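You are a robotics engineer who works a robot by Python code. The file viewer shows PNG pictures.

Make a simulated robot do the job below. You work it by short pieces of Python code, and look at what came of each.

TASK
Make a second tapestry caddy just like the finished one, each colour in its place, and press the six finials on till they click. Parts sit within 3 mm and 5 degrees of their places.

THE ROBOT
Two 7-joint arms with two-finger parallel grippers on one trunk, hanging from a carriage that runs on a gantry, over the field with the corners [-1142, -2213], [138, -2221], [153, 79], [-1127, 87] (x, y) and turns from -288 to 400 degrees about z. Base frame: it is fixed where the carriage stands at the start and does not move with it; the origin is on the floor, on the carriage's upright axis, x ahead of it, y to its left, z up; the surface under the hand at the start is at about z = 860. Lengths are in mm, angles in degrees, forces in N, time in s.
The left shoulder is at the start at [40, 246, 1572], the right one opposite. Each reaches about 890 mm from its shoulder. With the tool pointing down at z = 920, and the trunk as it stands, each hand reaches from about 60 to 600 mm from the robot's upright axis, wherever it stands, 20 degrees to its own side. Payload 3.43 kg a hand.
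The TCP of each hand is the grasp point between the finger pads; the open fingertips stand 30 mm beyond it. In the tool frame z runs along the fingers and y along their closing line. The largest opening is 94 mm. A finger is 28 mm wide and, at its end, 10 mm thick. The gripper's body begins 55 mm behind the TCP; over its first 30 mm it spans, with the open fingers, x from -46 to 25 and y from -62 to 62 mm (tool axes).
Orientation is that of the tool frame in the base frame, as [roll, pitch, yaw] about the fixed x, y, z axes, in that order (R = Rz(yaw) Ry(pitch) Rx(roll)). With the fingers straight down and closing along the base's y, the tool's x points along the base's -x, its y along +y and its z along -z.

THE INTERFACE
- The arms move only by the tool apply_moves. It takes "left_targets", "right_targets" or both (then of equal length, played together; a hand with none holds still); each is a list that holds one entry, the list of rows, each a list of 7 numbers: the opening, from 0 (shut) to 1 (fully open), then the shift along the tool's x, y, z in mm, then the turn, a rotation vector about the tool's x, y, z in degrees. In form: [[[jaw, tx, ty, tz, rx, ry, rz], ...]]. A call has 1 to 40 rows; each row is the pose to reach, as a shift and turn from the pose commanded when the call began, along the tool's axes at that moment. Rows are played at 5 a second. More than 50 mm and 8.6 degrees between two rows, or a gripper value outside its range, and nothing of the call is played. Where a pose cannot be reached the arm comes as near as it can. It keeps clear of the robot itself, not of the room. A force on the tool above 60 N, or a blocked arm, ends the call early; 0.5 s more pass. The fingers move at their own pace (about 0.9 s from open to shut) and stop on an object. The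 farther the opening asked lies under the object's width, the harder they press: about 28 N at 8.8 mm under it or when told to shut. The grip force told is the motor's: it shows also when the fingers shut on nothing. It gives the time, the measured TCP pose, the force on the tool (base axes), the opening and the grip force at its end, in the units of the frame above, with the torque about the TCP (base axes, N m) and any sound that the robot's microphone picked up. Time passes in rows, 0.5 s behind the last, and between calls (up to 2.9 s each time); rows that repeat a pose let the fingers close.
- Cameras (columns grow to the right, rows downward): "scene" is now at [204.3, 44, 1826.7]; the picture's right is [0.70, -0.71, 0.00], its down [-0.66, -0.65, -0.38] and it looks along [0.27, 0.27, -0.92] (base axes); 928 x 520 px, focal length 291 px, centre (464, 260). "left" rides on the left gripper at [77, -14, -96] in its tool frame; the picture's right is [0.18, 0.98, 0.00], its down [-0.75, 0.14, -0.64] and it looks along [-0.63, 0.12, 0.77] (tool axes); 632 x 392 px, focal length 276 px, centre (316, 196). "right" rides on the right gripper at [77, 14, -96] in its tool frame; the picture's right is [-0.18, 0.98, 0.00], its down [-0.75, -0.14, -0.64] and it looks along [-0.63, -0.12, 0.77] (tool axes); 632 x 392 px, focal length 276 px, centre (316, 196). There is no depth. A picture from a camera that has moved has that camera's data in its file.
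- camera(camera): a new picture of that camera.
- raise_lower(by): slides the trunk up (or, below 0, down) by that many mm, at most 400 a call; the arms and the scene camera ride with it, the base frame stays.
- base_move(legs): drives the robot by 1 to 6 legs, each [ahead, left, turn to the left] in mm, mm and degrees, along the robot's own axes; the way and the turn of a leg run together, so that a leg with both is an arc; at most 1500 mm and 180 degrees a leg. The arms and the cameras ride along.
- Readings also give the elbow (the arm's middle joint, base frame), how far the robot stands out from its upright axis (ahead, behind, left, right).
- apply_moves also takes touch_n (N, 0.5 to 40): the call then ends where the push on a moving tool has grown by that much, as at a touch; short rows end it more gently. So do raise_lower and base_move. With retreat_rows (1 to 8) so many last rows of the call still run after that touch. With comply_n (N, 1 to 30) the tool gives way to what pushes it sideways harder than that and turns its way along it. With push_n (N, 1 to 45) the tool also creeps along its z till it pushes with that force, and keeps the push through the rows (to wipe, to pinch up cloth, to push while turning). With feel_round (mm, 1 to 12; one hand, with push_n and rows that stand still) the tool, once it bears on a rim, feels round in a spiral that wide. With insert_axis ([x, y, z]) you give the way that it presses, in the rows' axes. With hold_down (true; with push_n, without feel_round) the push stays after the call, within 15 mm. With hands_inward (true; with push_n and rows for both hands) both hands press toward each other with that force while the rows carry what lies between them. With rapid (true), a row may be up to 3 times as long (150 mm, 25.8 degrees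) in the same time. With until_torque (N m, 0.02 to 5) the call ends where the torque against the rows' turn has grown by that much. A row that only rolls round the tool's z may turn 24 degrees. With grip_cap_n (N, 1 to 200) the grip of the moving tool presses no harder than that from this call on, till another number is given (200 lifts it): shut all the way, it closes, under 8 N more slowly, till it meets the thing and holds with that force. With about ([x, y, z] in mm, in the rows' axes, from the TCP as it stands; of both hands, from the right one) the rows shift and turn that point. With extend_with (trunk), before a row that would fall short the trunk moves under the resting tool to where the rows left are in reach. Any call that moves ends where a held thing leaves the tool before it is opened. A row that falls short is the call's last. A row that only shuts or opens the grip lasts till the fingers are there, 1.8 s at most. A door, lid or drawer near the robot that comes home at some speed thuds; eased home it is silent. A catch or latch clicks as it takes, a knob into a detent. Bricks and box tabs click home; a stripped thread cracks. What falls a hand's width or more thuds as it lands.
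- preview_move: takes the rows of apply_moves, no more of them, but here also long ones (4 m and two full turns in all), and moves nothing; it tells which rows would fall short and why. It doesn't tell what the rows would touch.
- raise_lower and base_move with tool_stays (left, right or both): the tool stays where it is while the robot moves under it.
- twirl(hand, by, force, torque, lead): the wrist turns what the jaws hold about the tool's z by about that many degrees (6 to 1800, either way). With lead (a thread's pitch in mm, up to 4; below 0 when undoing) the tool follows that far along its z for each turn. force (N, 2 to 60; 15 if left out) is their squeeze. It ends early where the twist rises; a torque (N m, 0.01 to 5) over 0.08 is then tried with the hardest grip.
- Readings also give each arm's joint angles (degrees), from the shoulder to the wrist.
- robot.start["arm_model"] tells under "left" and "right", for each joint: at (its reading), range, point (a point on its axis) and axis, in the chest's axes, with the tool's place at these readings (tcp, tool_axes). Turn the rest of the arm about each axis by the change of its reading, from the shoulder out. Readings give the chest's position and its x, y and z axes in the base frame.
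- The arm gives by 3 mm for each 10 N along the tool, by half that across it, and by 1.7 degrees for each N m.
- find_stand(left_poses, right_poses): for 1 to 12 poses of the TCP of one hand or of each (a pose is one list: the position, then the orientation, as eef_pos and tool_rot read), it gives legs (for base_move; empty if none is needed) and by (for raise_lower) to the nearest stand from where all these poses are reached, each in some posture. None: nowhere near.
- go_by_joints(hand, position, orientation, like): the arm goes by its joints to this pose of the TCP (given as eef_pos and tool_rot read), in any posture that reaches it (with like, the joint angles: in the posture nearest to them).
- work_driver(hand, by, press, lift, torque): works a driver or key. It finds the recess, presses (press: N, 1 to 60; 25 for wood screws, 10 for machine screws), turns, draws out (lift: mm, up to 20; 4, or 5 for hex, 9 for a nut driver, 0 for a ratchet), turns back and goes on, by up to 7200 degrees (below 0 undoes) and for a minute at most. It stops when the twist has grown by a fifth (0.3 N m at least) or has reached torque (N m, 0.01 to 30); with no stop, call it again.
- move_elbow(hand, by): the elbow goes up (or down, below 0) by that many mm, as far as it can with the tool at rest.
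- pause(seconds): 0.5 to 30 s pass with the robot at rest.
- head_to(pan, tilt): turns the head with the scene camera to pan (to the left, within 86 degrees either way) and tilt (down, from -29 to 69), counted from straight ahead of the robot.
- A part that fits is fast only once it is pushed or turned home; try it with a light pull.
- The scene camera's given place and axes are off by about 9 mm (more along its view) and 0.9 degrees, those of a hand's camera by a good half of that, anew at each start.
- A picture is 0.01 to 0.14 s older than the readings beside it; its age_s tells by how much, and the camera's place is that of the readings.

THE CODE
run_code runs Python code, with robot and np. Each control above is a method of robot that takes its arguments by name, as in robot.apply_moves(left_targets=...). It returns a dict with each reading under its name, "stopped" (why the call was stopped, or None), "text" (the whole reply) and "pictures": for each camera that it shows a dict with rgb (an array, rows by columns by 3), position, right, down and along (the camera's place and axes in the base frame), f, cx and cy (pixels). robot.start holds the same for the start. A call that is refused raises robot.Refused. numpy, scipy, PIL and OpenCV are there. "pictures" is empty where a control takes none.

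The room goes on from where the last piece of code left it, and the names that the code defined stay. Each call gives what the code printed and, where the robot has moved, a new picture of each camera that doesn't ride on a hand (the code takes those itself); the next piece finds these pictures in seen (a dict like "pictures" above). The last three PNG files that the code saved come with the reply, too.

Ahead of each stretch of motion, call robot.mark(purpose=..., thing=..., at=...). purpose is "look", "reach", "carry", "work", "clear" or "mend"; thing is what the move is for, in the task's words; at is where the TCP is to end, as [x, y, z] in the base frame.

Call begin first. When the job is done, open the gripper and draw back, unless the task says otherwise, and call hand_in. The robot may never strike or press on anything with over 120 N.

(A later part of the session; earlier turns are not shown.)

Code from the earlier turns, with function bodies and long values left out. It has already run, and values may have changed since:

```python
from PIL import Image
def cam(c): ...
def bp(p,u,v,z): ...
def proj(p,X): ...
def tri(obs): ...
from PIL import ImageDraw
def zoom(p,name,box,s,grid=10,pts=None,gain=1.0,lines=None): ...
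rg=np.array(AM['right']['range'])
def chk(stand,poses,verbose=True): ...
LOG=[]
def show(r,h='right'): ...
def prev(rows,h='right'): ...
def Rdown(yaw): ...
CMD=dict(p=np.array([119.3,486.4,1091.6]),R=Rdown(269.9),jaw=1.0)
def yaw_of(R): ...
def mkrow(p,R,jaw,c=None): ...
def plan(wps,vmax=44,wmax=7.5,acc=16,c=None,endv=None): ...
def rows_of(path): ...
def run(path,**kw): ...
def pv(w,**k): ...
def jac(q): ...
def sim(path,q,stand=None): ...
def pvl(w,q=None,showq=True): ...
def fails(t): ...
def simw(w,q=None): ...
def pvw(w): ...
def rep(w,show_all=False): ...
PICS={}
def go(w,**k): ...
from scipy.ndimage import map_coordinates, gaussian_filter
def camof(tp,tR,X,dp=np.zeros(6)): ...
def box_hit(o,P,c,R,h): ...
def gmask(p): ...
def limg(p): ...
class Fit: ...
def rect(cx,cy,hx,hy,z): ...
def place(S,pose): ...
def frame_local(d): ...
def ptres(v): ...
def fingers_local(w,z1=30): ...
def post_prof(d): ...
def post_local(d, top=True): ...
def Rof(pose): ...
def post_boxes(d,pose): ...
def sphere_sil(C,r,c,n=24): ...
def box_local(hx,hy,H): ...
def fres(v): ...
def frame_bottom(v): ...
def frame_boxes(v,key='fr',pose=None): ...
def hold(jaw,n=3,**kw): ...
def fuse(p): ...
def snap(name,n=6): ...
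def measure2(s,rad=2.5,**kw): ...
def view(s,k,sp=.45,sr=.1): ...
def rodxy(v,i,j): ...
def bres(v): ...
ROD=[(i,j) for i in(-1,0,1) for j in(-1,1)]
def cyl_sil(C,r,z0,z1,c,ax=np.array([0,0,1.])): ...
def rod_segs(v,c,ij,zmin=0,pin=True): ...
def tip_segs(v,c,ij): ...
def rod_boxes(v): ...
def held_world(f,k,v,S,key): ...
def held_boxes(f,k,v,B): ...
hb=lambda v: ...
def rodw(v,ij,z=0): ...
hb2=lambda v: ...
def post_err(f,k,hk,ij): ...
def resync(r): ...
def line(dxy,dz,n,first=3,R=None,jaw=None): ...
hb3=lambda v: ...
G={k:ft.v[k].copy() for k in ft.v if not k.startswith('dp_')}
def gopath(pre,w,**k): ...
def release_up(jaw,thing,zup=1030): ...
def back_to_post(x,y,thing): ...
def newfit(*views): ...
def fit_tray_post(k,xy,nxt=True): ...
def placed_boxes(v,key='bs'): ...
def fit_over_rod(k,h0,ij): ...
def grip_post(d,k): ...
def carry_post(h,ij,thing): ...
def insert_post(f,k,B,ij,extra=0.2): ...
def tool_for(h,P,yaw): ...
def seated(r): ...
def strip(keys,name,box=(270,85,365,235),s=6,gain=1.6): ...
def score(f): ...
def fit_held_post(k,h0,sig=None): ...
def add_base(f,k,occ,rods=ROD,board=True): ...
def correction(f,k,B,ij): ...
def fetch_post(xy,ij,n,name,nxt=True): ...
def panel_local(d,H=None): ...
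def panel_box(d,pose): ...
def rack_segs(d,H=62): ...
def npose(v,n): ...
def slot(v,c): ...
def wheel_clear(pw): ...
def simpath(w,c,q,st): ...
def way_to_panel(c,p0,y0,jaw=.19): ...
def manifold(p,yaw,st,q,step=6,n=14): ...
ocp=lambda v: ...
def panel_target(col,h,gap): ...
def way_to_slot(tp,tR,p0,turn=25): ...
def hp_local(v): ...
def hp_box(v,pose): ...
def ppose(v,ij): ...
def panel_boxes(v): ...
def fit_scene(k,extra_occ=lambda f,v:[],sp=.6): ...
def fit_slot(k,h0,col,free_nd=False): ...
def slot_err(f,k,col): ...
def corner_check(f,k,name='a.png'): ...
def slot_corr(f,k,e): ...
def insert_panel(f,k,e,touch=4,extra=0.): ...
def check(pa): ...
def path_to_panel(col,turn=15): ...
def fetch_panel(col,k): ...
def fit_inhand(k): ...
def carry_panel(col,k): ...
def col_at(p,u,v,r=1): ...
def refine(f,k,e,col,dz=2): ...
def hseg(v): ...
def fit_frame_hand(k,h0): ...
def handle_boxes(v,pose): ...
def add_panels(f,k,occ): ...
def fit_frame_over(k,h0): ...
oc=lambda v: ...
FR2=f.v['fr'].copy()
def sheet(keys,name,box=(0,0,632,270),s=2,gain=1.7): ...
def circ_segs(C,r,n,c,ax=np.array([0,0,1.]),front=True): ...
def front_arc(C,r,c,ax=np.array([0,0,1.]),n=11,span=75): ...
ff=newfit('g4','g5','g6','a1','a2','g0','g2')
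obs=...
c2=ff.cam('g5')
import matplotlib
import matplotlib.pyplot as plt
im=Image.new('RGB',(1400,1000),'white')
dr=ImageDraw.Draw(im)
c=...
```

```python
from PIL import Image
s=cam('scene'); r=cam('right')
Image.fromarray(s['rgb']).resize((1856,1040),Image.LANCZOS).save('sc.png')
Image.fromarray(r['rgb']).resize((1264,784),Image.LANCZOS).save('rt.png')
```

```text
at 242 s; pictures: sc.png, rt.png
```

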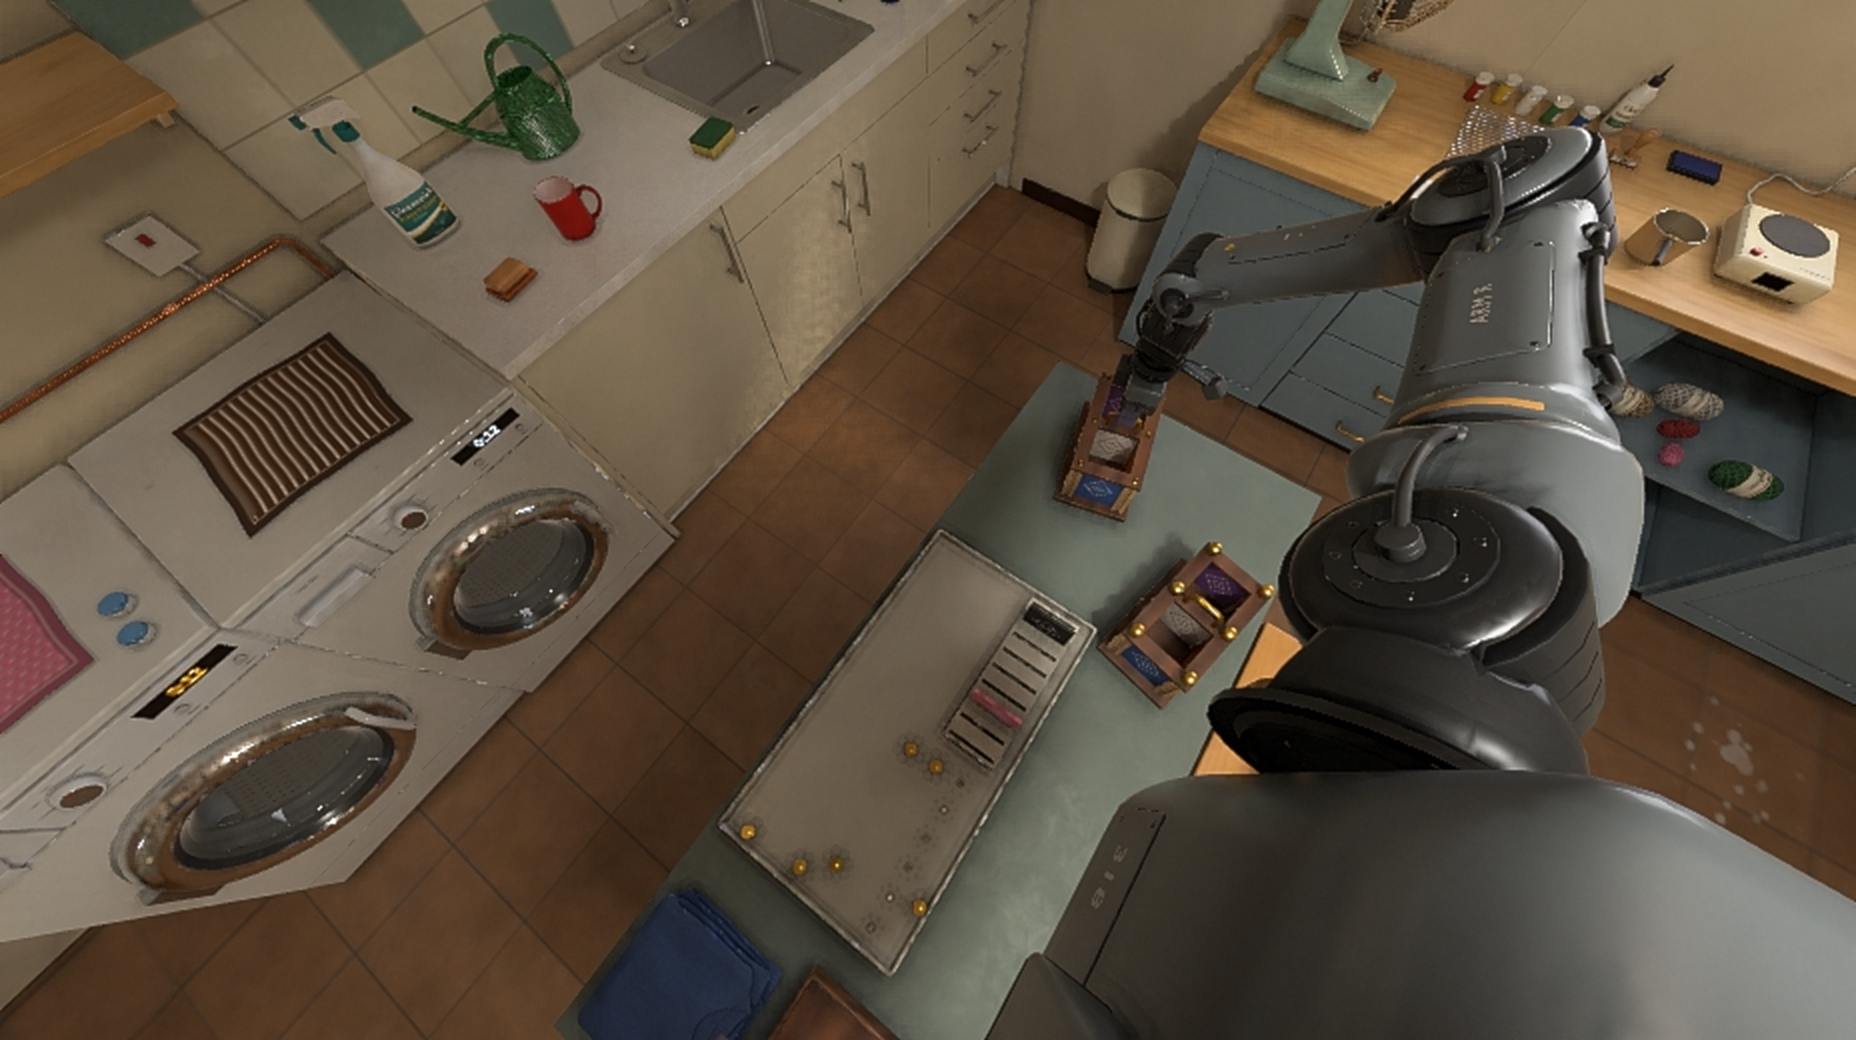

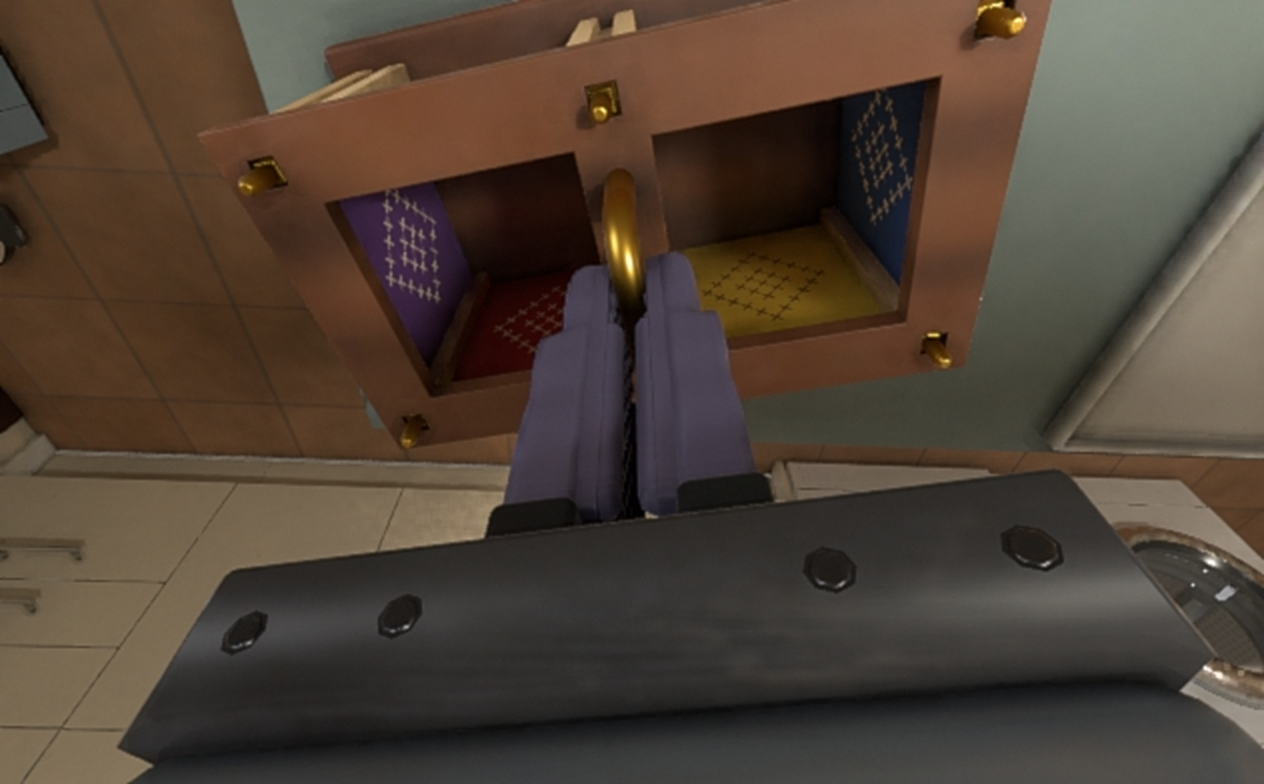

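```python
for i in range(6): G[f'f{i}']=ff.v[f'f{i}'].copy()
G['fin']=np.array([9.22,882.44])
def chain(legs):
    c=dict(CMD);pa=[]
    for w in legs:
        p=plan(w,c=c);pa+=p;c=dict(p=p[-1][0],R=p[-1][1],jaw=p[-1][2])
    return pa
q0=LOG[-1]['right_joint angles'];print(q0)
def simleg(q,c,w):
    p=plan(w,c=c);o=sim(p,q);Q=np.array([x[0] for x in o])
    print('  rows',len(p),'err',round(max(x[1] for x in o),1),'end',Q[-1].round(0),'min',Q.min(0).round(0),'max',Q.max(0).round(0),'wheel',round(min(wheel_clear(x[2]) for x in o)))
    return o[-1][0],dict(p=p[-1][0],R=p[-1][1],jaw=p[-1][2])
print(rg)
q=q0;c=dict(CMD)
for fi,yp,ij,yq in [(0,-60,(1,-1),-60),(1,-60,(1,1),-60),(2,-85,(0,-1),-76.3),(3,-45,(0,1),-76.3),(4,-10,(-1,-1),-10),(5,0,(-1,1),0)]:
    F_=G[f'f{fi}'];P=rodw(G,ij);print(fi,ij,P.round(1))
    q,c=simleg(q,c,[([*c['p'][:2],1060],yaw_of(c['R']),.4),([350,280,1040],yp,.4),([*F_,960],yp,.4),([*F_,906],yp,.4)])
    q,c=simleg(q,c,[([*F_,960],yp,0),([350,280,1050],yp,0),([*P[:2],1065],yq,0),([*P[:2],1010],yq,0)])
```

```text
[43.8, 89.4, -92.7, 79.5, -41.7, 7.7, 69.7]
[[ -66.  170.]
 [ -23.  147.]
 [-147.  147.]
 [   2.  144.]
 [ -84.   84.]
 [-115.  115.]
 [-172.  172.]]
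0 (1, -1) [920.7 243.1 880.7]
  rows 19 err 0.0 end [  40.   23. -100.   92.  -57.  -46.  119.] min [  40.   23. -100.   81.  -77.  -47.   70.] max [ 49.  94. -90. 125. -43.   7. 137.] wheel 444
  rows 22 err 0.1 end [ 38.  80. -93.  50. -39.  24.  42.] min [ 38.  23. -99.  50. -80. -47.  41.] max [ 49.  96. -88. 126. -39.  24. 138.] wheel 445
1 (1, 1) [899.4 330.6 880.7]
  rows 22 err 0.1 end [  37.   24. -101.   96.  -56.  -51.  121.] min [  37.   24. -101.   52.  -79.  -52.   41.] max [ 47.  95. -89. 125. -40.  24. 140.] wheel 433
  rows 22 err 0.0 end [ 46.  68. -88.  35. -53.  20.  34.] min [  37.   24. -101.   35.  -82.  -52.   34.] max [ 49.  88. -83. 124. -52.  20. 141.] wheel 434
2 (0, -1) [833.3 221.8 880.7]
  rows 26 err 30.8 end [  28.   -1. -101.   79.  -63.  -59.  156.] min [  27.   -1. -101.   38.  -84.  -63.   34.] max [ 48.  88. -82. 123. -51.  19. 172.] wheel 405
  rows 24 err 34.3 end [ 40.  90. -98.  79. -33.  10.  70.] min [ 27.  -1. -99.  79. -84. -62.  69.] max [ 50.  99. -90. 126. -33.  10. 172.] wheel 403
3 (0, 1) [811.9 309.2 880.7]
  rows 24 err 0.0 end [  42.   -9. -104.   64.  -61.  -40.  113.] min [  40.   -9. -104.   64.  -84.  -43.   69.] max [ 49.  98. -90. 125. -34.   9. 133.] wheel 456
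  rows 24 err 0.0 end [ 48.  82. -95.  72. -44.   7.  70.] min [  42.   -8. -103.   66.  -84.  -43.   70.] max [ 52.  91. -91. 125. -44.   7. 136.] wheel 458
4 (-1, -1) [745.8 200.4 880.7]
  rows 25 err 0.1 end [  44.  -16. -104.   50.  -60.  -33.   73.] min [  44.  -16. -104.   50.  -82.  -40.   59.] max [ 52.  90. -92. 124. -45.   7.  97.] wheel 465
  rows 23 err 0.1 end [  42.   95. -102.   98.  -29.   -3.   11.] min [  42.  -16. -104.   52.  -84.  -39.   10.] max [ 52. 102. -93. 128. -29.  -3.  97.] wheel 466
5 (-1, 1) [724.5 287.9 880.7]
  rows 23 err 0.1 end [ 40. -23. -76.  24. -50. -44.  24.] min [  40.  -23. -101.   24.  -81.  -44.   10.] max [ 54. 101. -76. 127. -31.  -3.  80.] wheel 465
  rows 23 err 0.0 end [ 44.  86. -93.  92. -41.  -5.   4.] min [ 38. -21. -93.  28. -84. -57.   4.] max [ 52.  93. -68. 126. -41.  -5.  84.] wheel 456
at 242 s; pictures: none, as the robot has not moved
```

```python
JO=.38
robot.mark(purpose='clear',thing='top frame',at=[815,266,1062])
pa=[(CMD['p'].copy(),CMD['R'],JO)]
c=dict(p=CMD['p'].copy(),R=CMD['R'],jaw=JO)
pa+=plan([([822.5,264.6,1052],-76.3,JO),([815,266,1062],-76,JO)],c=c)
r=run(pa)
F_=G['f0'];YP=-50
robot.mark(purpose='reach',thing='finial',at=[*F_,905.5])
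pa=plan([([600,300,1055],-66,JO),([330,295,1005],-54,JO),([F_[0]+4,F_[1]+1,952],YP,JO),([*F_,928],YP,JO)])
ok,t=check(pa)
if ok:
    r=run(pa);snap('k0');zoom(PICS['k0'],'a.png',(0,0,632,392),2,grid=20,gain=1.3);zoom(PICS['k0'],'b.png',(250,70,380,180),8,gain=1.3)
else: print(t)
```

```text
t 243.5 stop None pos [815.5, 267.0, 1063.1] rot [179.8, 0.0, -75.7] F [0.4, -0.2, 0.1] T [-0.02, -0.01, 0.0] w 35.8 gf 0.0
   q [45.4, 93.4, -90.1, 84.8, -45.7, 6.0, 69.6] elbow [734.8, 73.0, 1521.8] chest [148.9, 23.3, 1532.0]
   cmd [ 815.  266. 1062.] -76.0 meas-cmd [0.5 1.  1.1] rows 4
   TEXT ["right joints allow a turn about the tool's z of: [100.0, -240.0]"]
   plan rows 18 wheel 446 qmin [ 41.  24. -98.  87. -71. -47.  71.] qmax [ 47.  94. -88. 120. -46.   5. 121.] []
t 247.6 stop None pos [220.3, 267.2, 926.8] rot [-179.6, -0.1, -50.1] F [0.8, 0.4, -0.7] T [0.0, 0.04, 0.03] w 35.8 gf 0.0
   q [40.4, 23.4, -97.4, 95.2, -62.4, -47.2, 113.0] elbow [499.4, 271.3, 1281.2] chest [148.9, 23.2, 1532.3]
   cmd [219.54 268.4  928.  ] -50.0 meas-cmd [ 0.76 -1.2  -1.2 ] rows 18
   TEXT ["right joints allow a turn about the tool's z of: [240.0, -310.0]"]
at 248 s; pictures: scene, a.png, b.png
```

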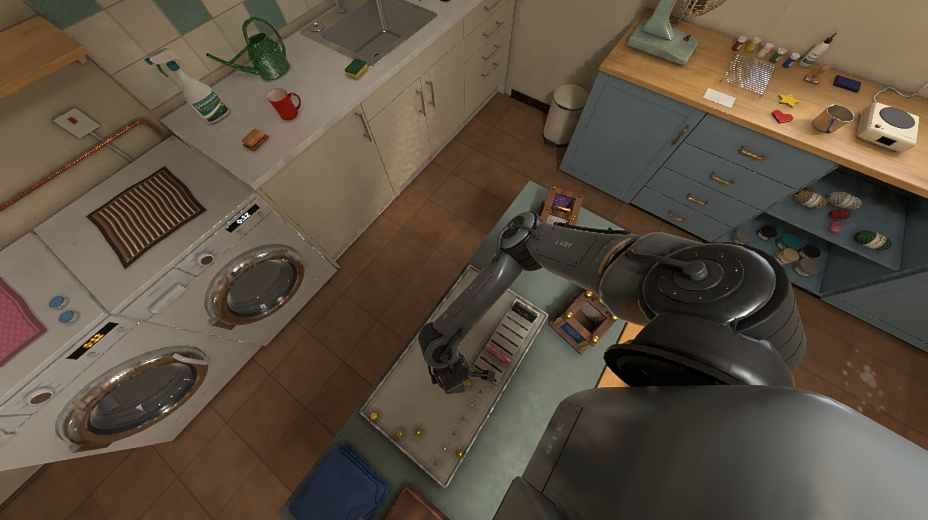

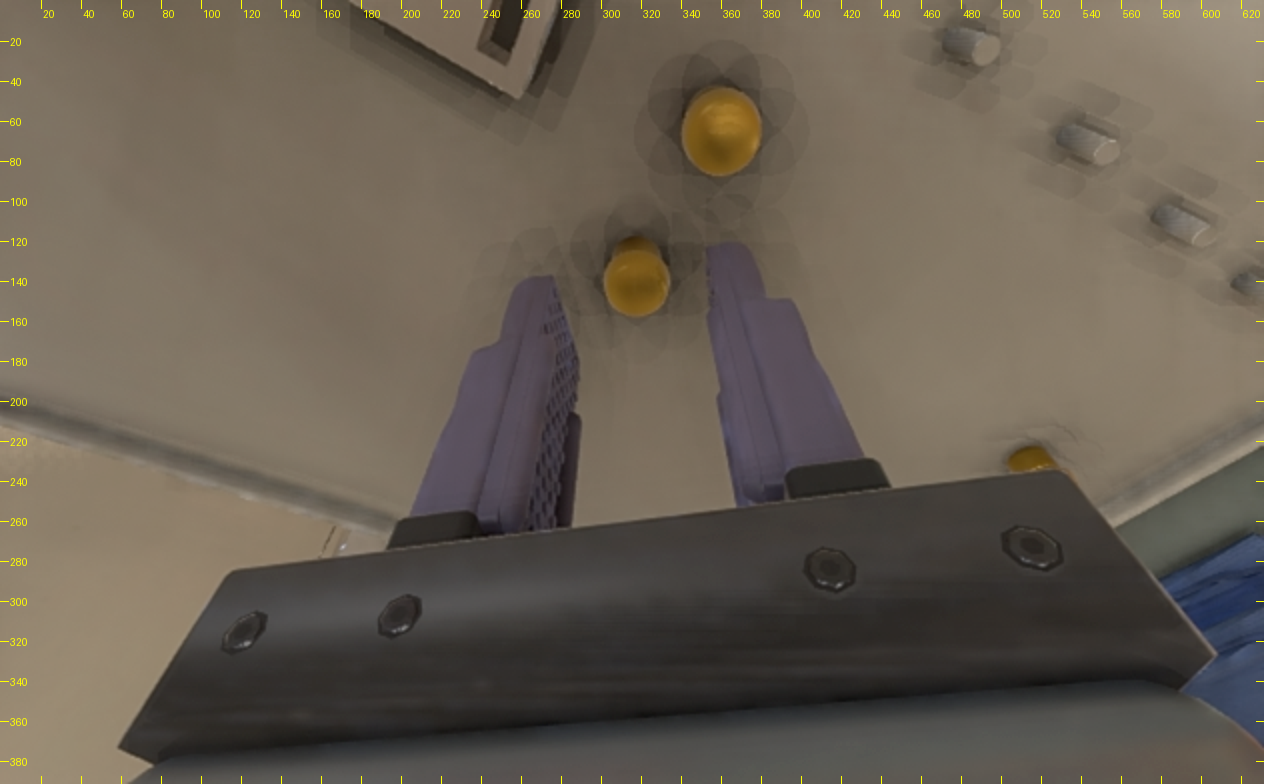

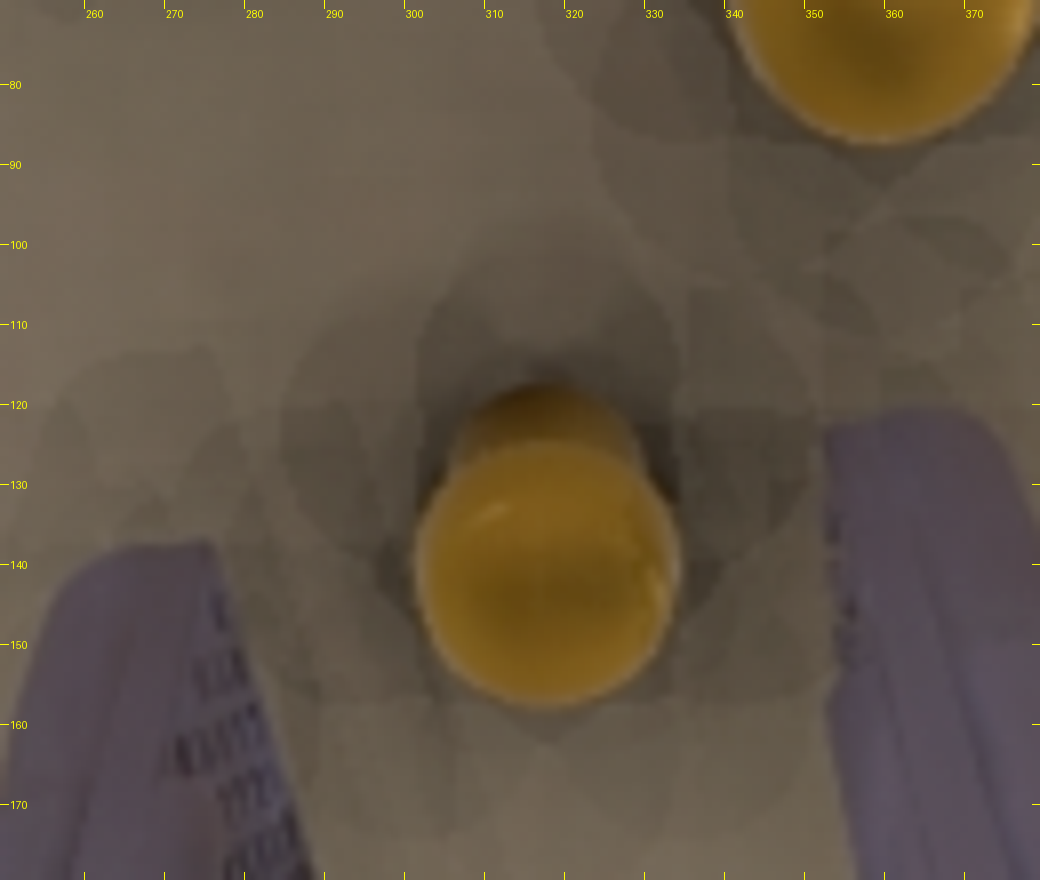

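```python
G['st']=np.array([7.15,15.46])
def fin_segs(C,r,st,c,ax=np.array([0,0,1.])):
    B=C-ax*st[1]
    return sphere_sil(C,r,c,32)
def stem_segs(C,r,st,c,ax=np.array([0,0,1.])):
    S=front_arc(C-ax*st[1],st[0],c,ax,n=15,span=80)
    # drop those hidden behind the ball
    P=S.mean(1);d=P-c['position'];d/=np.linalg.norm(d,axis=1)[:,None];e=C-c['position']
    return S,np.linalg.norm(e-(d@e)[:,None]*d,axis=1)>r+.7
def fit_tray(k,ids,free=False):
    f=newfit();f.view(k,sp=.3,sr=.08);f.add('st',G['st'],[.3,.5] if free else 0)
    if free: f.add('fin',G['fin'],[.2,.3])
    for i in ids:
        n=f'f{i}';f.add(n,G[n],3)
        C=lambda v,n=n:np.array([*v[n],v['fin'][1]])
        f.item(k,lambda v,c,C=C:sphere_sil(C(v),v['fin'][0],c,32),tag=n);f.items[-1]['end']=0
        m=stem_segs(C(f.v),f.v['fin'][0],f.v['st'],f.cam(k))[1]
        if m.any(): f.item(k,lambda v,c,C=C,m=m:stem_segs(C(v),v['fin'][0],v['st'],c)[0][m],tag=n+'s',w=.5);f.items[-1]['end']=0
    f.run((4,3,2,1.3));f.report([f'f{i}' for i in ids]+['dp_'+k,'fin','st'])
    tp,tR=f.tool(k)
    for i in ids: print(i,'in tool',(tR.T@(np.array([*f.v[f'f{i}'],f.v['fin'][1]])-tp)).round(2))
    print('tool',tp.round(2),'cmd',CMD['p'].round(2),'axis',tR[:,2].round(4))
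    return f
f=fit_tray('k0',[0,1],free=True);f.draw('k0','b.png',(280,30,400,170),7)
```

```text
f0 [219.55, 268.29] sd [0.33, 0.37]
f1 [221.52, 224.17] sd [0.33, 0.31]
dp_k0 [-0.0, 0.0, -0.03, 0.0, 0.0, -0.0] sd [0.3, 0.3, 0.3, 0.08, 0.08, 0.08]
fin [9.34, 882.47] sd [0.04, 0.3]
st [7.29, 15.51] sd [0.15, 0.44]
[('k0', 'f0', 64, 0.18), ('k0', 'f0s', 15, 0.15), ('k0', 'f1', 61, 0.17), ('k0', 'f1s', 6, 0.09)]
0 in tool [-0.33 -0.07 44.87]
1 in tool [34.77 26.74 44.82]
tool [219.5  267.94 927.34] cmd [219.54 268.4  928.  ] axis [ 0.  0. -1.]
at 248 s; pictures: b.png
```

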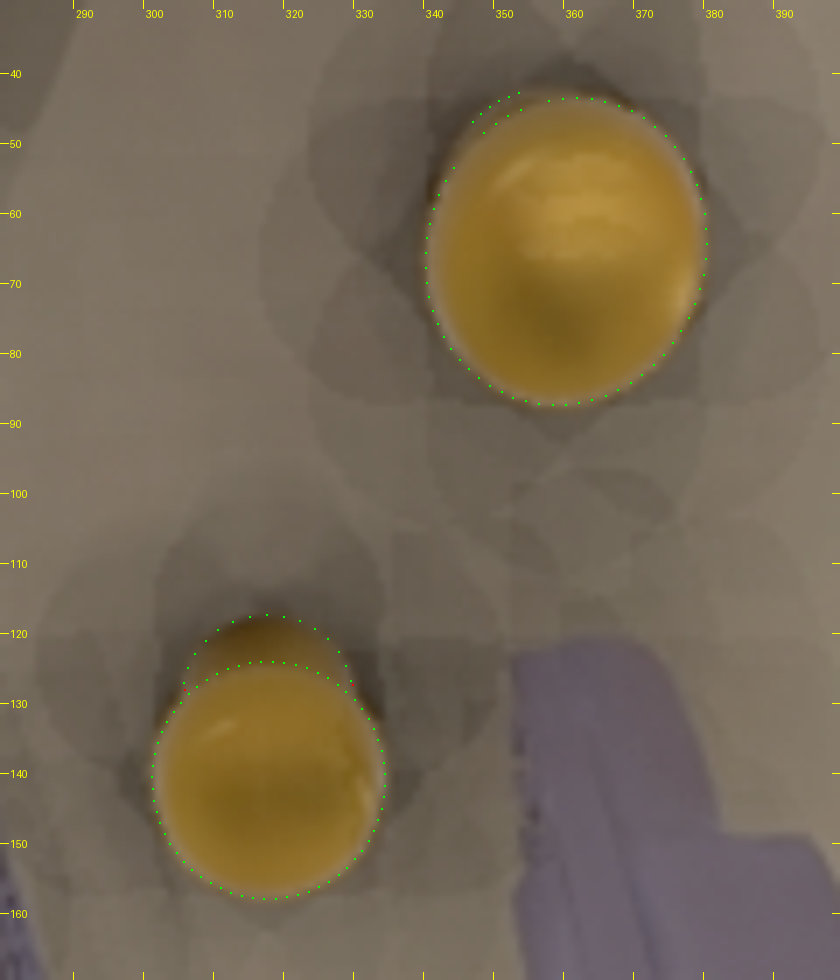

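```python
G['fin']=np.array([9.32,882.45]);G['st']=np.array([7.25,15.5]);G['f0']=f.v['f0'].copy();G['f1']=f.v['f1'].copy()
def pick(f,k,i,depth=22.,xoff=0.):
    tp,tR=f.tool(k);C=np.array([*f.v[f'f{i}'],f.v['fin'][1]])
    T=C-tR@np.array([xoff,0,depth])
    T=T+.6*(CMD['p']-tp)     # most of the present servo error stays
    pa=plan([((T+CMD['p'])/2*[0,0,1]+T*[1,1,0],CMD['R'],CMD['jaw']),(T,CMD['R'],CMD['jaw'])],vmax=12,acc=8)
    pa+=[pa[-1],(pa[-1][0],pa[-1][1],0.),(pa[-1][0],pa[-1][1],0.)]
    return run(pa)
r=pick(f,'k0',0)
snap('k0g');zoom(PICS['k0g'],'b.png',(270,90,380,200),8,gain=1.5)
```

```text
t 249.6 stop None pos [219.8, 267.2, 904.6] rot [-179.6, -0.2, -50.1] F [0.2, -0.2, 0.1] T [-0.01, 0.0, -0.02] w 16.7 gf 27.5
   q [39.2, 22.6, -98.8, 91.1, -57.4, -46.5, 108.4] elbow [495.4, 264.9, 1278.8] chest [148.9, 23.3, 1532.3]
   cmd [219.47 268.54 904.86] -50.0 meas-cmd [ 0.33 -1.34 -0.26] rows 7
   TEXT ["right joints allow a turn about the tool's z of: [240.0, -310.0]"]
at 250 s; pictures: scene, b.png
```

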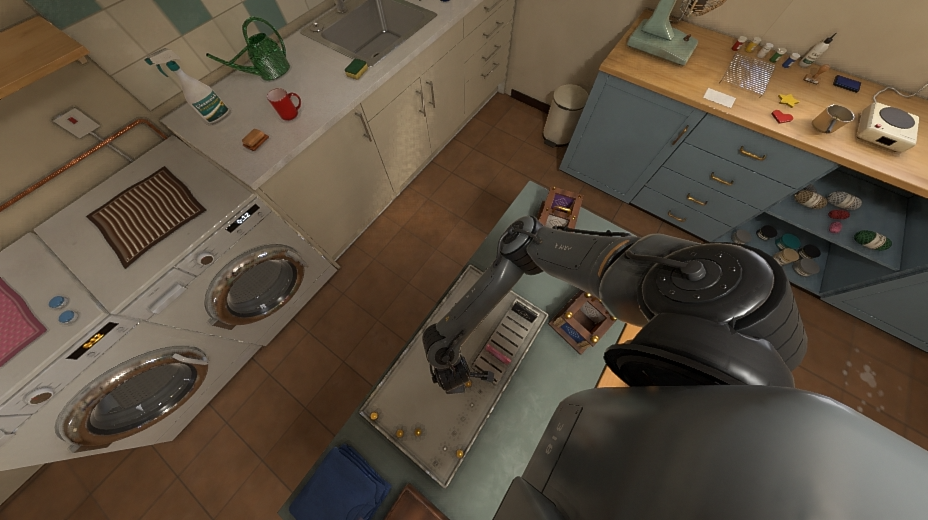

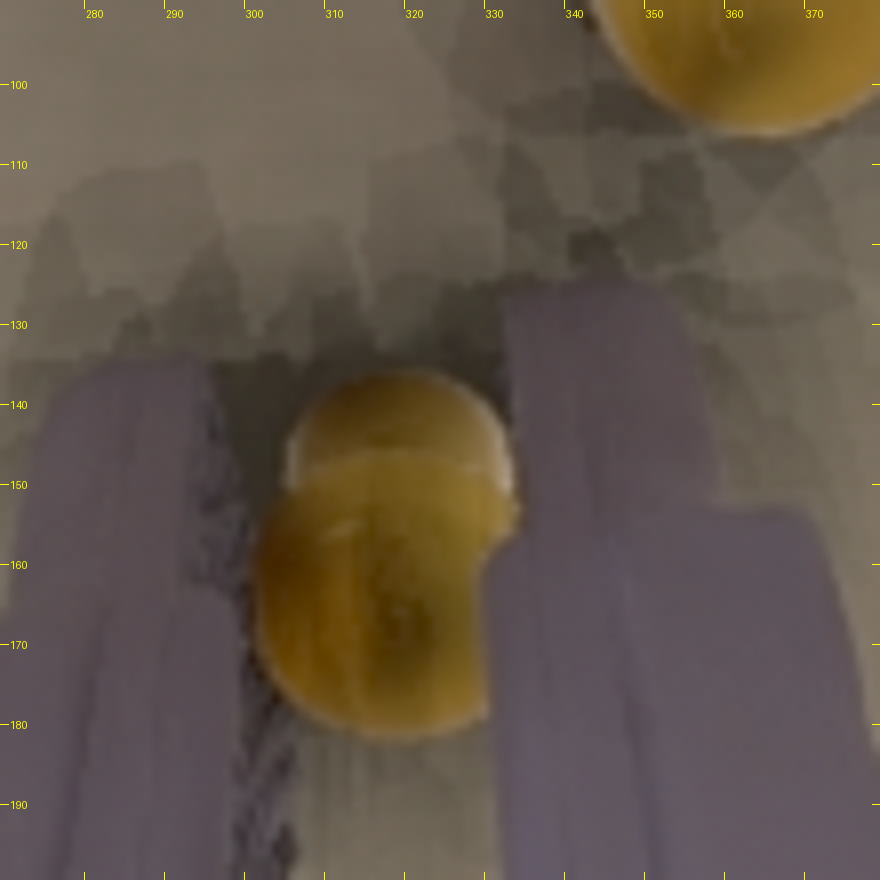

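```python
def held_fin(f,k,v):
    tp,tR=f.tool(k,v);h=v['hf'];a=np.array([np.tan(np.radians(h[3])),np.tan(np.radians(h[4])),1.]);a/=np.linalg.norm(a)
    return tp+tR@h[:3],-(tR@a)      # ball centre, axis (up)
def add_held(f,k,w=1.):
    c=f.cam(k);C,ax=held_fin(f,k,f.v)
    U=proj(c,sphere_sil(C,f.v['fin'][0],c,48).mean(1));cc=proj(c,C)
    m=((U[:,0]>cc[0]-13)&(U[:,0]<cc[0]+9))
    f.item(k,lambda v,c:sphere_sil(held_fin(f,k,v)[0],v['fin'][0],c,48)[m],tag='ball',w=w);f.items[-1]['end']=0
    S,m2=stem_segs(C,f.v['fin'][0],f.v['st'],c,ax);m2&=proj(c,S.mean(1))[:,0]<331.5
    f.item(k,lambda v,c:stem_segs(held_fin(f,k,v)[0],v['fin'][0],v['st'],c,held_fin(f,k,v)[1])[0][m2],tag='stem',w=w);f.items[-1]['end']=0
def fit_grip(k,h0,others=()):
    f=newfit();f.view(k,sp=.3,sr=.08);f.add('st',G['st'],0);f.add('hf',h0,[1.5,.4,.4,3,3]);add_held(f,k)
    for i in others:
        n=f'f{i}';f.add(n,G[n],.2);f.item(k,lambda v,c,n=n:sphere_sil(np.array([*v[n],v['fin'][1]]),v['fin'][0],c,32),tag=n);f.items[-1]['end']=0
    f.run((3,2,1.3));f.report(['hf','dp_'+k]);return f
f=fit_grip('k0g',[0,0,22.1,0,0],[1]);f.draw('k0g','b.png',(270,100,380,200),8);HF=f.v['hf'].copy();print(held_fin(f,'k0g',f.v))
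```

```text
hf [-0.93, 0.24, 22.3, 1.96, 0.64] sd [0.25, 0.21, 0.36, 1.08, 1.2]
dp_k0g [-0.13, -0.35, -0.12, -0.0, 0.0, -0.01] sd [0.18, 0.17, 0.24, 0.08, 0.08, 0.08]
[('k0g', 'ball', 33, 0.37), ('k0g', 'stem', 12, 0.38), ('k0g', 'f1', 91, 0.19)]
(array([218.56, 267.97, 882.12]), array([-0.02,  0.03,  1.  ]))
at 250 s; pictures: b.png
```

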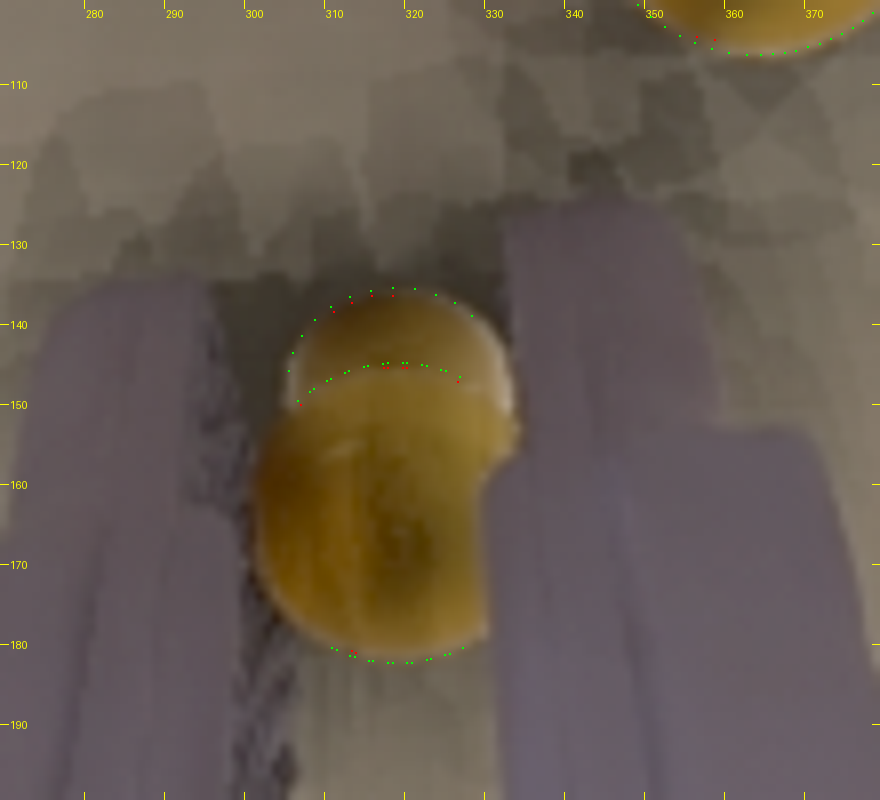

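```python
def bottom_tool(h): 
    a=np.array([np.tan(np.radians(h[3])),np.tan(np.radians(h[4])),1.]);a/=np.linalg.norm(a);return h[:3]+a*G['st'][1]
ZT=float(rodw(G,(0,0),G['bd'][3])[2]);ZS=float(rodw(G,(0,0),G['bd'][1])[2]);print(ZT,ZS)
def hover_for(ij,yaw,h,gap=14):
    P=rodw(G,ij);return np.array([P[0],P[1],ZT+gap])-Rdown(yaw)@bottom_tool(h)
IJ=(1,-1);YQ=-60
H=hover_for(IJ,YQ,HF);print(H)
robot.mark(purpose='carry',thing='finial',at=[H[0],H[1],1016])
p0=CMD['p']
pa=plan([(p0+[1,0,30],YP,0),([330,300,1020],-52,0),([600,295,1066],-56,0),([830,258,1068],-59,0),(H+[-6,1,16],YQ,0),(H,YQ,0)])
ok,t=check(pa)
if ok:
    r=run(pa);snap('k0h');zoom(PICS['k0h'],'a.png',(0,0,632,392),2,grid=20,gain=1.3);zoom(PICS['k0h'],'b.png',(260,80,380,200),8,gain=1.5)
else: print(t)
```

```text
988.7117434246162 978.6687767418099
[ 921.28  242.96 1040.5 ]
   plan rows 21 wheel 443 qmin [ 40.  23. -98.  55. -74. -47.  41.] qmax [ 48.  95. -87. 122. -43.  22. 120.] []
t 254.3 stop None pos [922.1, 242.3, 1041.0] rot [-179.9, 0.0, -59.6] F [1.0, 0.0, -0.5] T [-0.02, 0.01, -0.01] w 16.7 gf 27.5
   q [34.9, 84.3, -84.2, 55.0, -44.3, 21.5, 39.1] elbow [729.6, 105.2, 1484.5] chest [148.9, 23.3, 1532.5]
   cmd [ 921.28  242.96 1040.5 ] -60.0 meas-cmd [ 0.82 -0.66  0.5 ] rows 21
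   TEXT ["right joints allow a turn about the tool's z of: [130.0, -220.0]"]
at 254 s; pictures: scene, a.png, b.png
```

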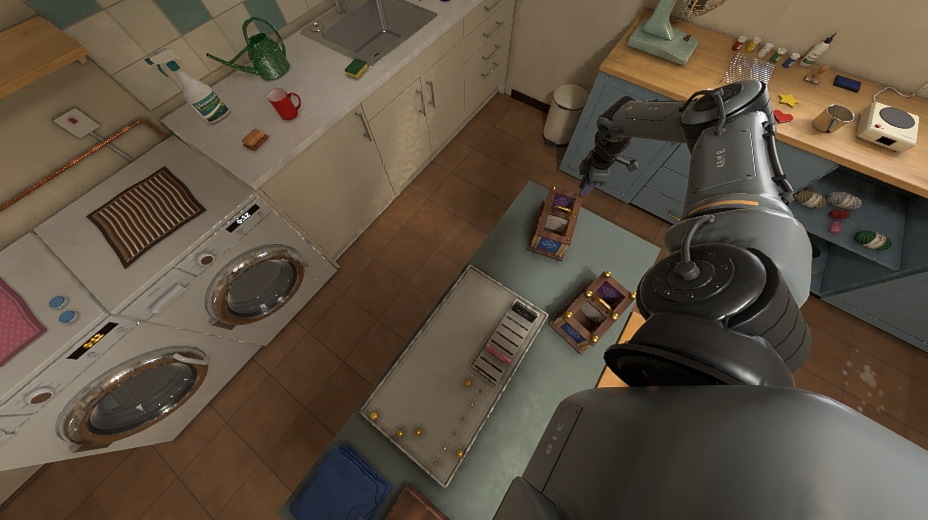

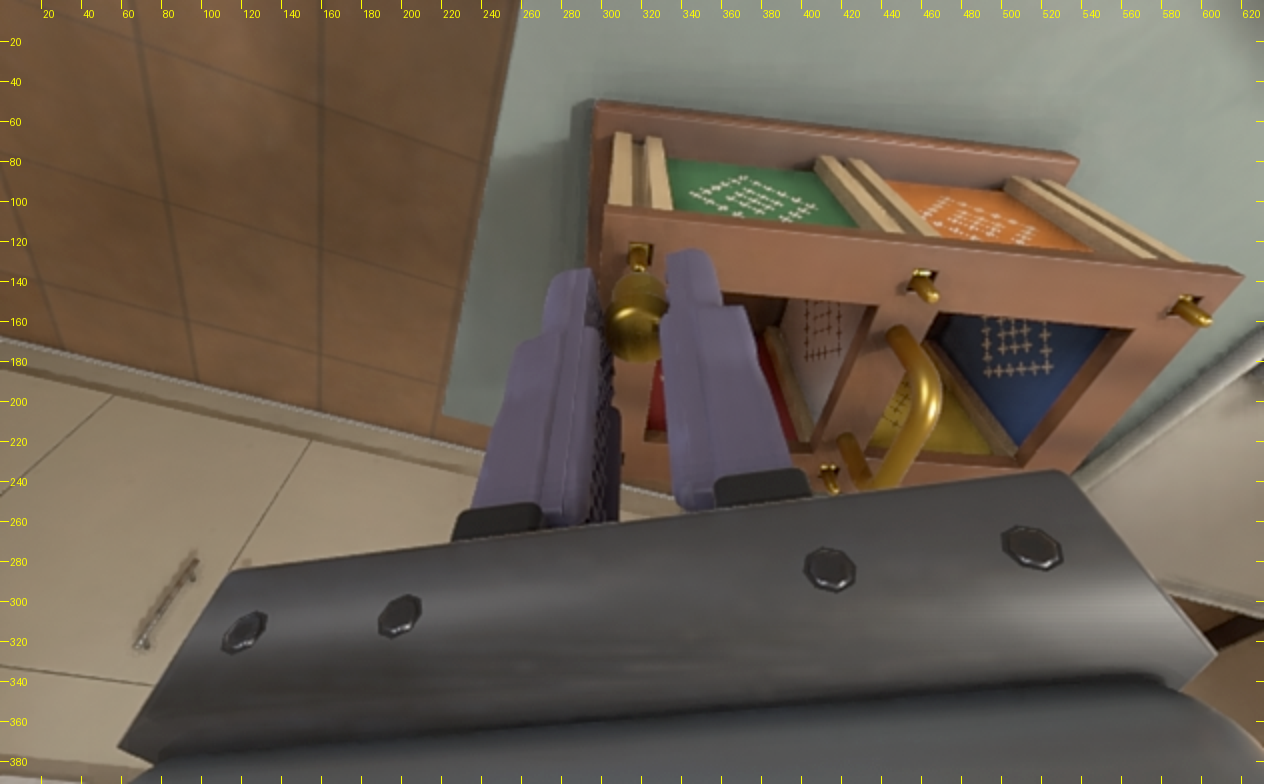

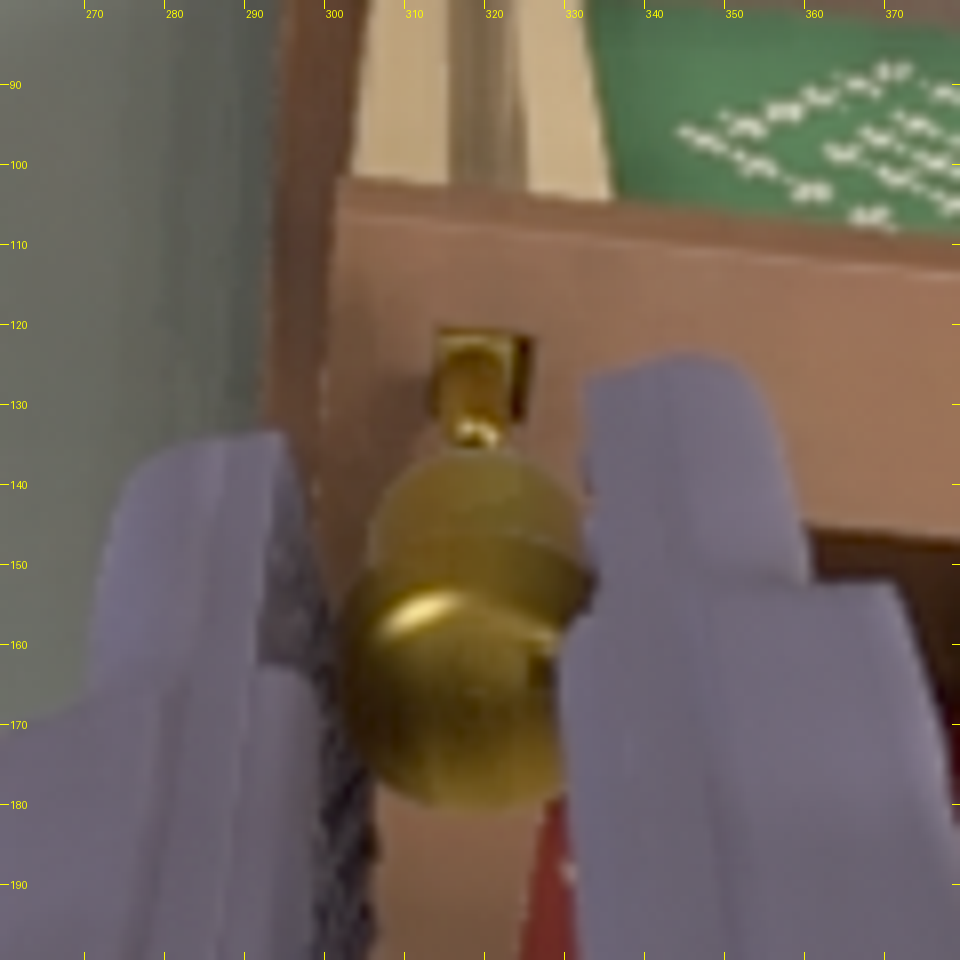

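```python
G['fin']=np.array([9.32,882.45]);RH=9.05
DONE=[]
def fit_place(k,ij,h0,sp=.8,hs=(.6,.3,.25,2,1.5)):
    f=newfit();f.add('fin',[RH,882.45],0);f.view(k,sp=sp,sr=.12);f.add('st',[7.05,15.5],0);f.add('hf',h0,hs)
    f.add('bs',G['bs'],[.1,.1,.05,.05]);f.add('F',FR2,[.15,.15,.1,.08,.05,.05])
    def occ(v):
        C,ax=held_fin(f,k,v)
        B=[(C-ax*3.5,np.eye(3),np.array([8,8,12.5]))]+handle_boxes(v,v['F'])
        for d in DONE: B.append((rodw(v,d,110.5),Rof(v['bs']),np.array([9,9,12.5])))
        return B
    pins=lambda v:[(rodw(v,r,103.5),Rof(v['bs']),np.array([2.8,2.8,5.2])) for r in ROD]
    f.item(k,lambda v,c:place(frame_local(v['fd'])[24:],v['F']),occ=lambda v:occ(v)+pins(v),tag='frame',w=.5)
    f.item(k,lambda v,c:place(frame_local(v['fd'])[:24],v['F']),occ=lambda v:occ(v)+pins(v),tag='holes');f.items[-1]['end']=1
    R_=[r for r in ROD if r not in DONE]
    f.item(k,lambda v,c:np.concatenate([np.array(cyl_sil(rodw(v,r,0),v['bd'][2],100.5,105.6,c)) for r in R_]),occ=occ,tag='pins');f.items[-1]['end']=.3
    f.item(k,lambda v,c:np.concatenate([tip_segs(v,c,r) for r in R_]),occ=occ,tag='tips');f.items[-1]['end']=0
    f.item(k,lambda v,c:place(rect(0,0,v['bd'][4],v['bd'][5],0),v['bs']),occ=lambda v:[(place([(0,0,50)],v['bs'])[0],Rof(v['bs']),np.array([103,58,48.]))]+occ(v),tag='board',w=.1)
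    add_held(f,k)
    f.run((3,2,1.3));f.report(['hf','dp_'+k,'bs','F'])
    C,ax=held_fin(f,k,f.v);B=C-ax*15.5;P=rodw(f.v,ij,G['bd'][3]);tp,tR=f.tool(k)
    print('bottom-pin tip',(B-P).round(2),'in tool',(tR.T@(B-P)).round(2),'axis',np.degrees(ax[:2]).round(1),'tool axis',np.degrees(tR[:2,2]).round(2),'tool-cmd',(tp-CMD['p']).round(2))
    return f,B-P
print(FR2)
f,e=fit_place('k0h',IJ,[-.6,.25,22.1,.5,.5]);f.draw('k0h','a.png',(280,40,632,260),4);f.draw('k0h','b.png',(290,100,360,190),10)
```

```text
[822.13 264.86 978.27  13.74  -0.08  -0.05]
hf [-0.11, 0.13, 22.16, -0.41, 0.34] sd [0.2, 0.19, 0.24, 0.86, 0.95]
dp_k0h [-0.11, -0.07, 0.29, -0.01, 0.01, 0.01] sd [0.17, 0.21, 0.26, 0.09, 0.08, 0.07]
bs [822.59, 265.5, 880.67, 13.71] sd [0.09, 0.09, 0.05, 0.05]
F [822.12, 264.84, 978.27, 13.73, -0.08, -0.05] sd [0.13, 0.11, 0.09, 0.06, 0.05, 0.05]
[('k0h', 'frame', 579, 0.16), ('k0h', 'holes', 47, 0.33), ('k0h', 'pins', 17, 0.17), ('k0h', 'tips', 10, 0.22), ('k0h', 'board', 202, 0.48), ('k0h', 'ball', 24, 0.35), ('k0h', 'stem', 12, 0.16)]
bottom-pin tip [ 0.54 -0.25 14.78] in tool [  0.48  -0.35 -14.78] axis [ 0.5 -0.2] tool axis [0.03 0.04] tool-cmd [ 0.27 -0.2   0.66]
at 254 s; pictures: a.png, b.png
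```

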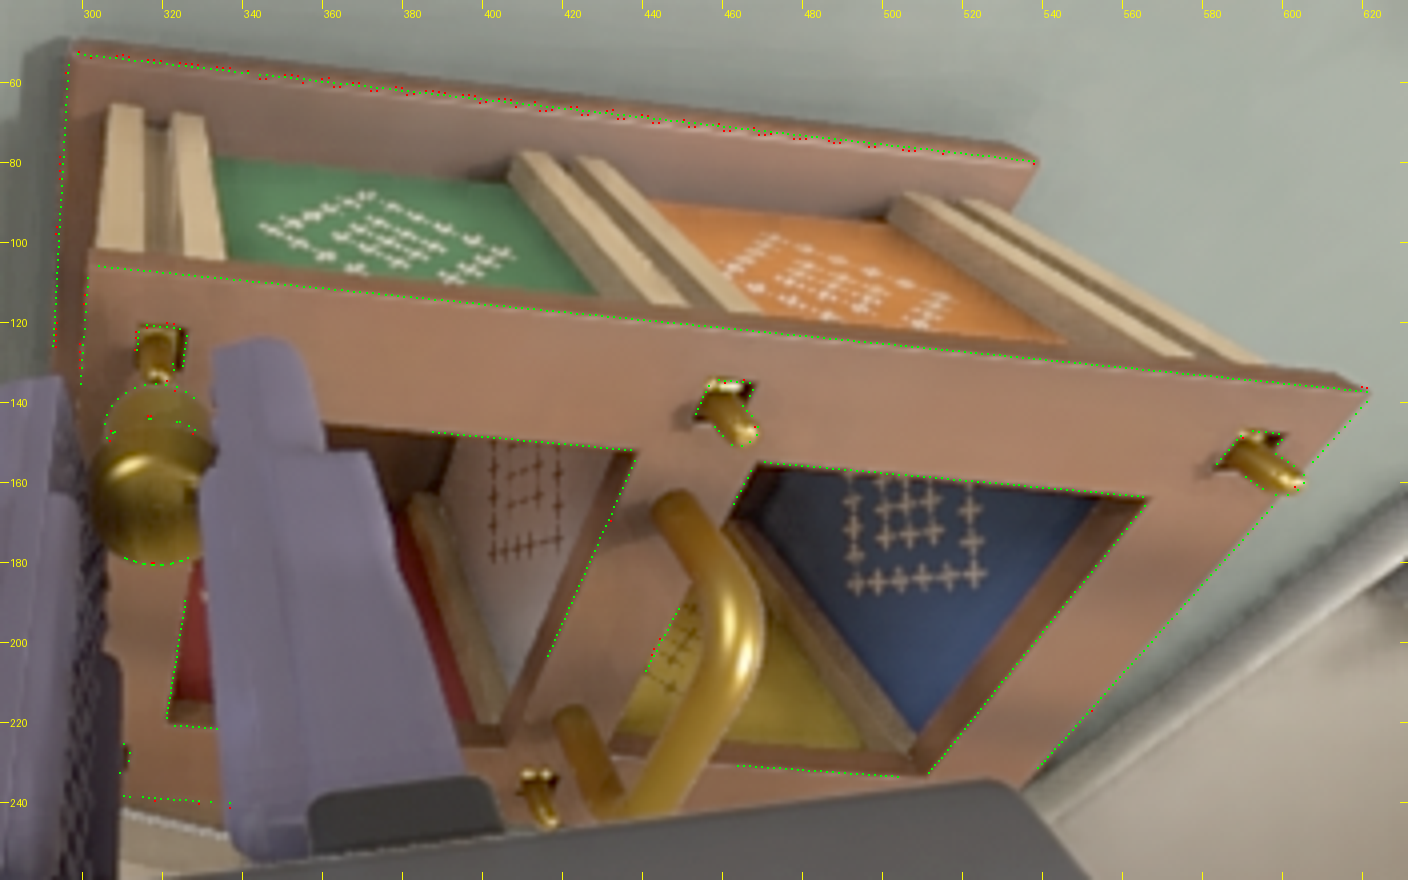

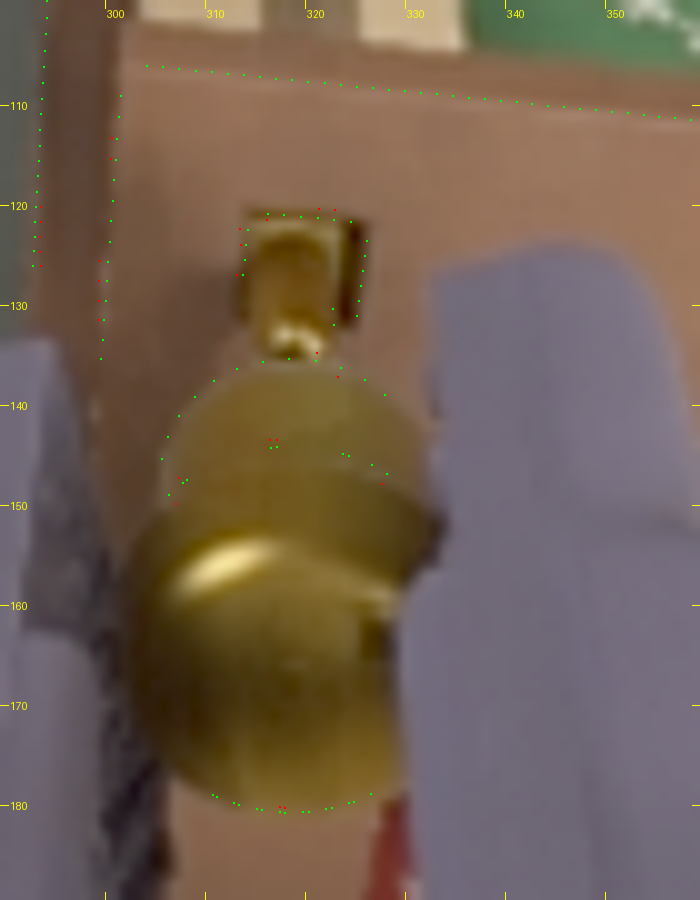

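```python
def lower(e,to=25.5,touch=4,step=1.5,k=1.):
    p0=CMD['p'].copy();T=p0-k*np.array([e[0],e[1],0]);gap=e[2]
    zs=[gap*.25,gap*.6,gap-2.5]+list(np.arange(gap-2.5+step,gap+(to-14.8)+.01,step))
    pa=[(np.array([*(p0+(T-p0)*min(1,(n+1)/2))[:2],p0[2]-z]),CMD['R'],0.) for n,z in enumerate(zs)]
    r=run(pa,touch_n=touch)
    print('   went down',round(LOG[-2]['right_eef_pos'][2]-r['right_eef_pos'][2],1),'of gap',round(gap,1),'+10')
    return r
r=lower(e*[.85,.85,1])
snap('k0t');zoom(PICS['k0t'],'b.png',(260,80,380,200),8,gain=1.5)
```

```text
t 257.3 stop stopped in row 11 (right hand): the force on the tool changed by as much as was asked; the commanded pose now lies on the row's line, as far along as the tool got pos [921.6, 242.7, 1018.5] rot [-180.0, 0.0, -59.6] F [-0.2, -0.3, 1.5] T [-0.03, 0.0, 0.0] w 16.7 gf 28.4
   q [33.2, 80.4, -84.8, 50.3, -42.3, 22.7, 39.1] elbow [723.7, 113.5, 1461.4] chest [149.0, 23.2, 1532.5]
   cmd [ 920.82  243.17 1016.22] -60.0 meas-cmd [ 0.78 -0.47  2.28] rows 11
   TEXT ["right joints allow a turn about the tool's z of: [360.0, -220.0]", "stopped in row 11 (right hand): the force on the tool changed by as much as was asked; the commanded pose now lies on the row's line, as far along as the tool got"]
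   went down 22.5 of gap 14.8 +10
at 257 s; pictures: scene, b.png
```

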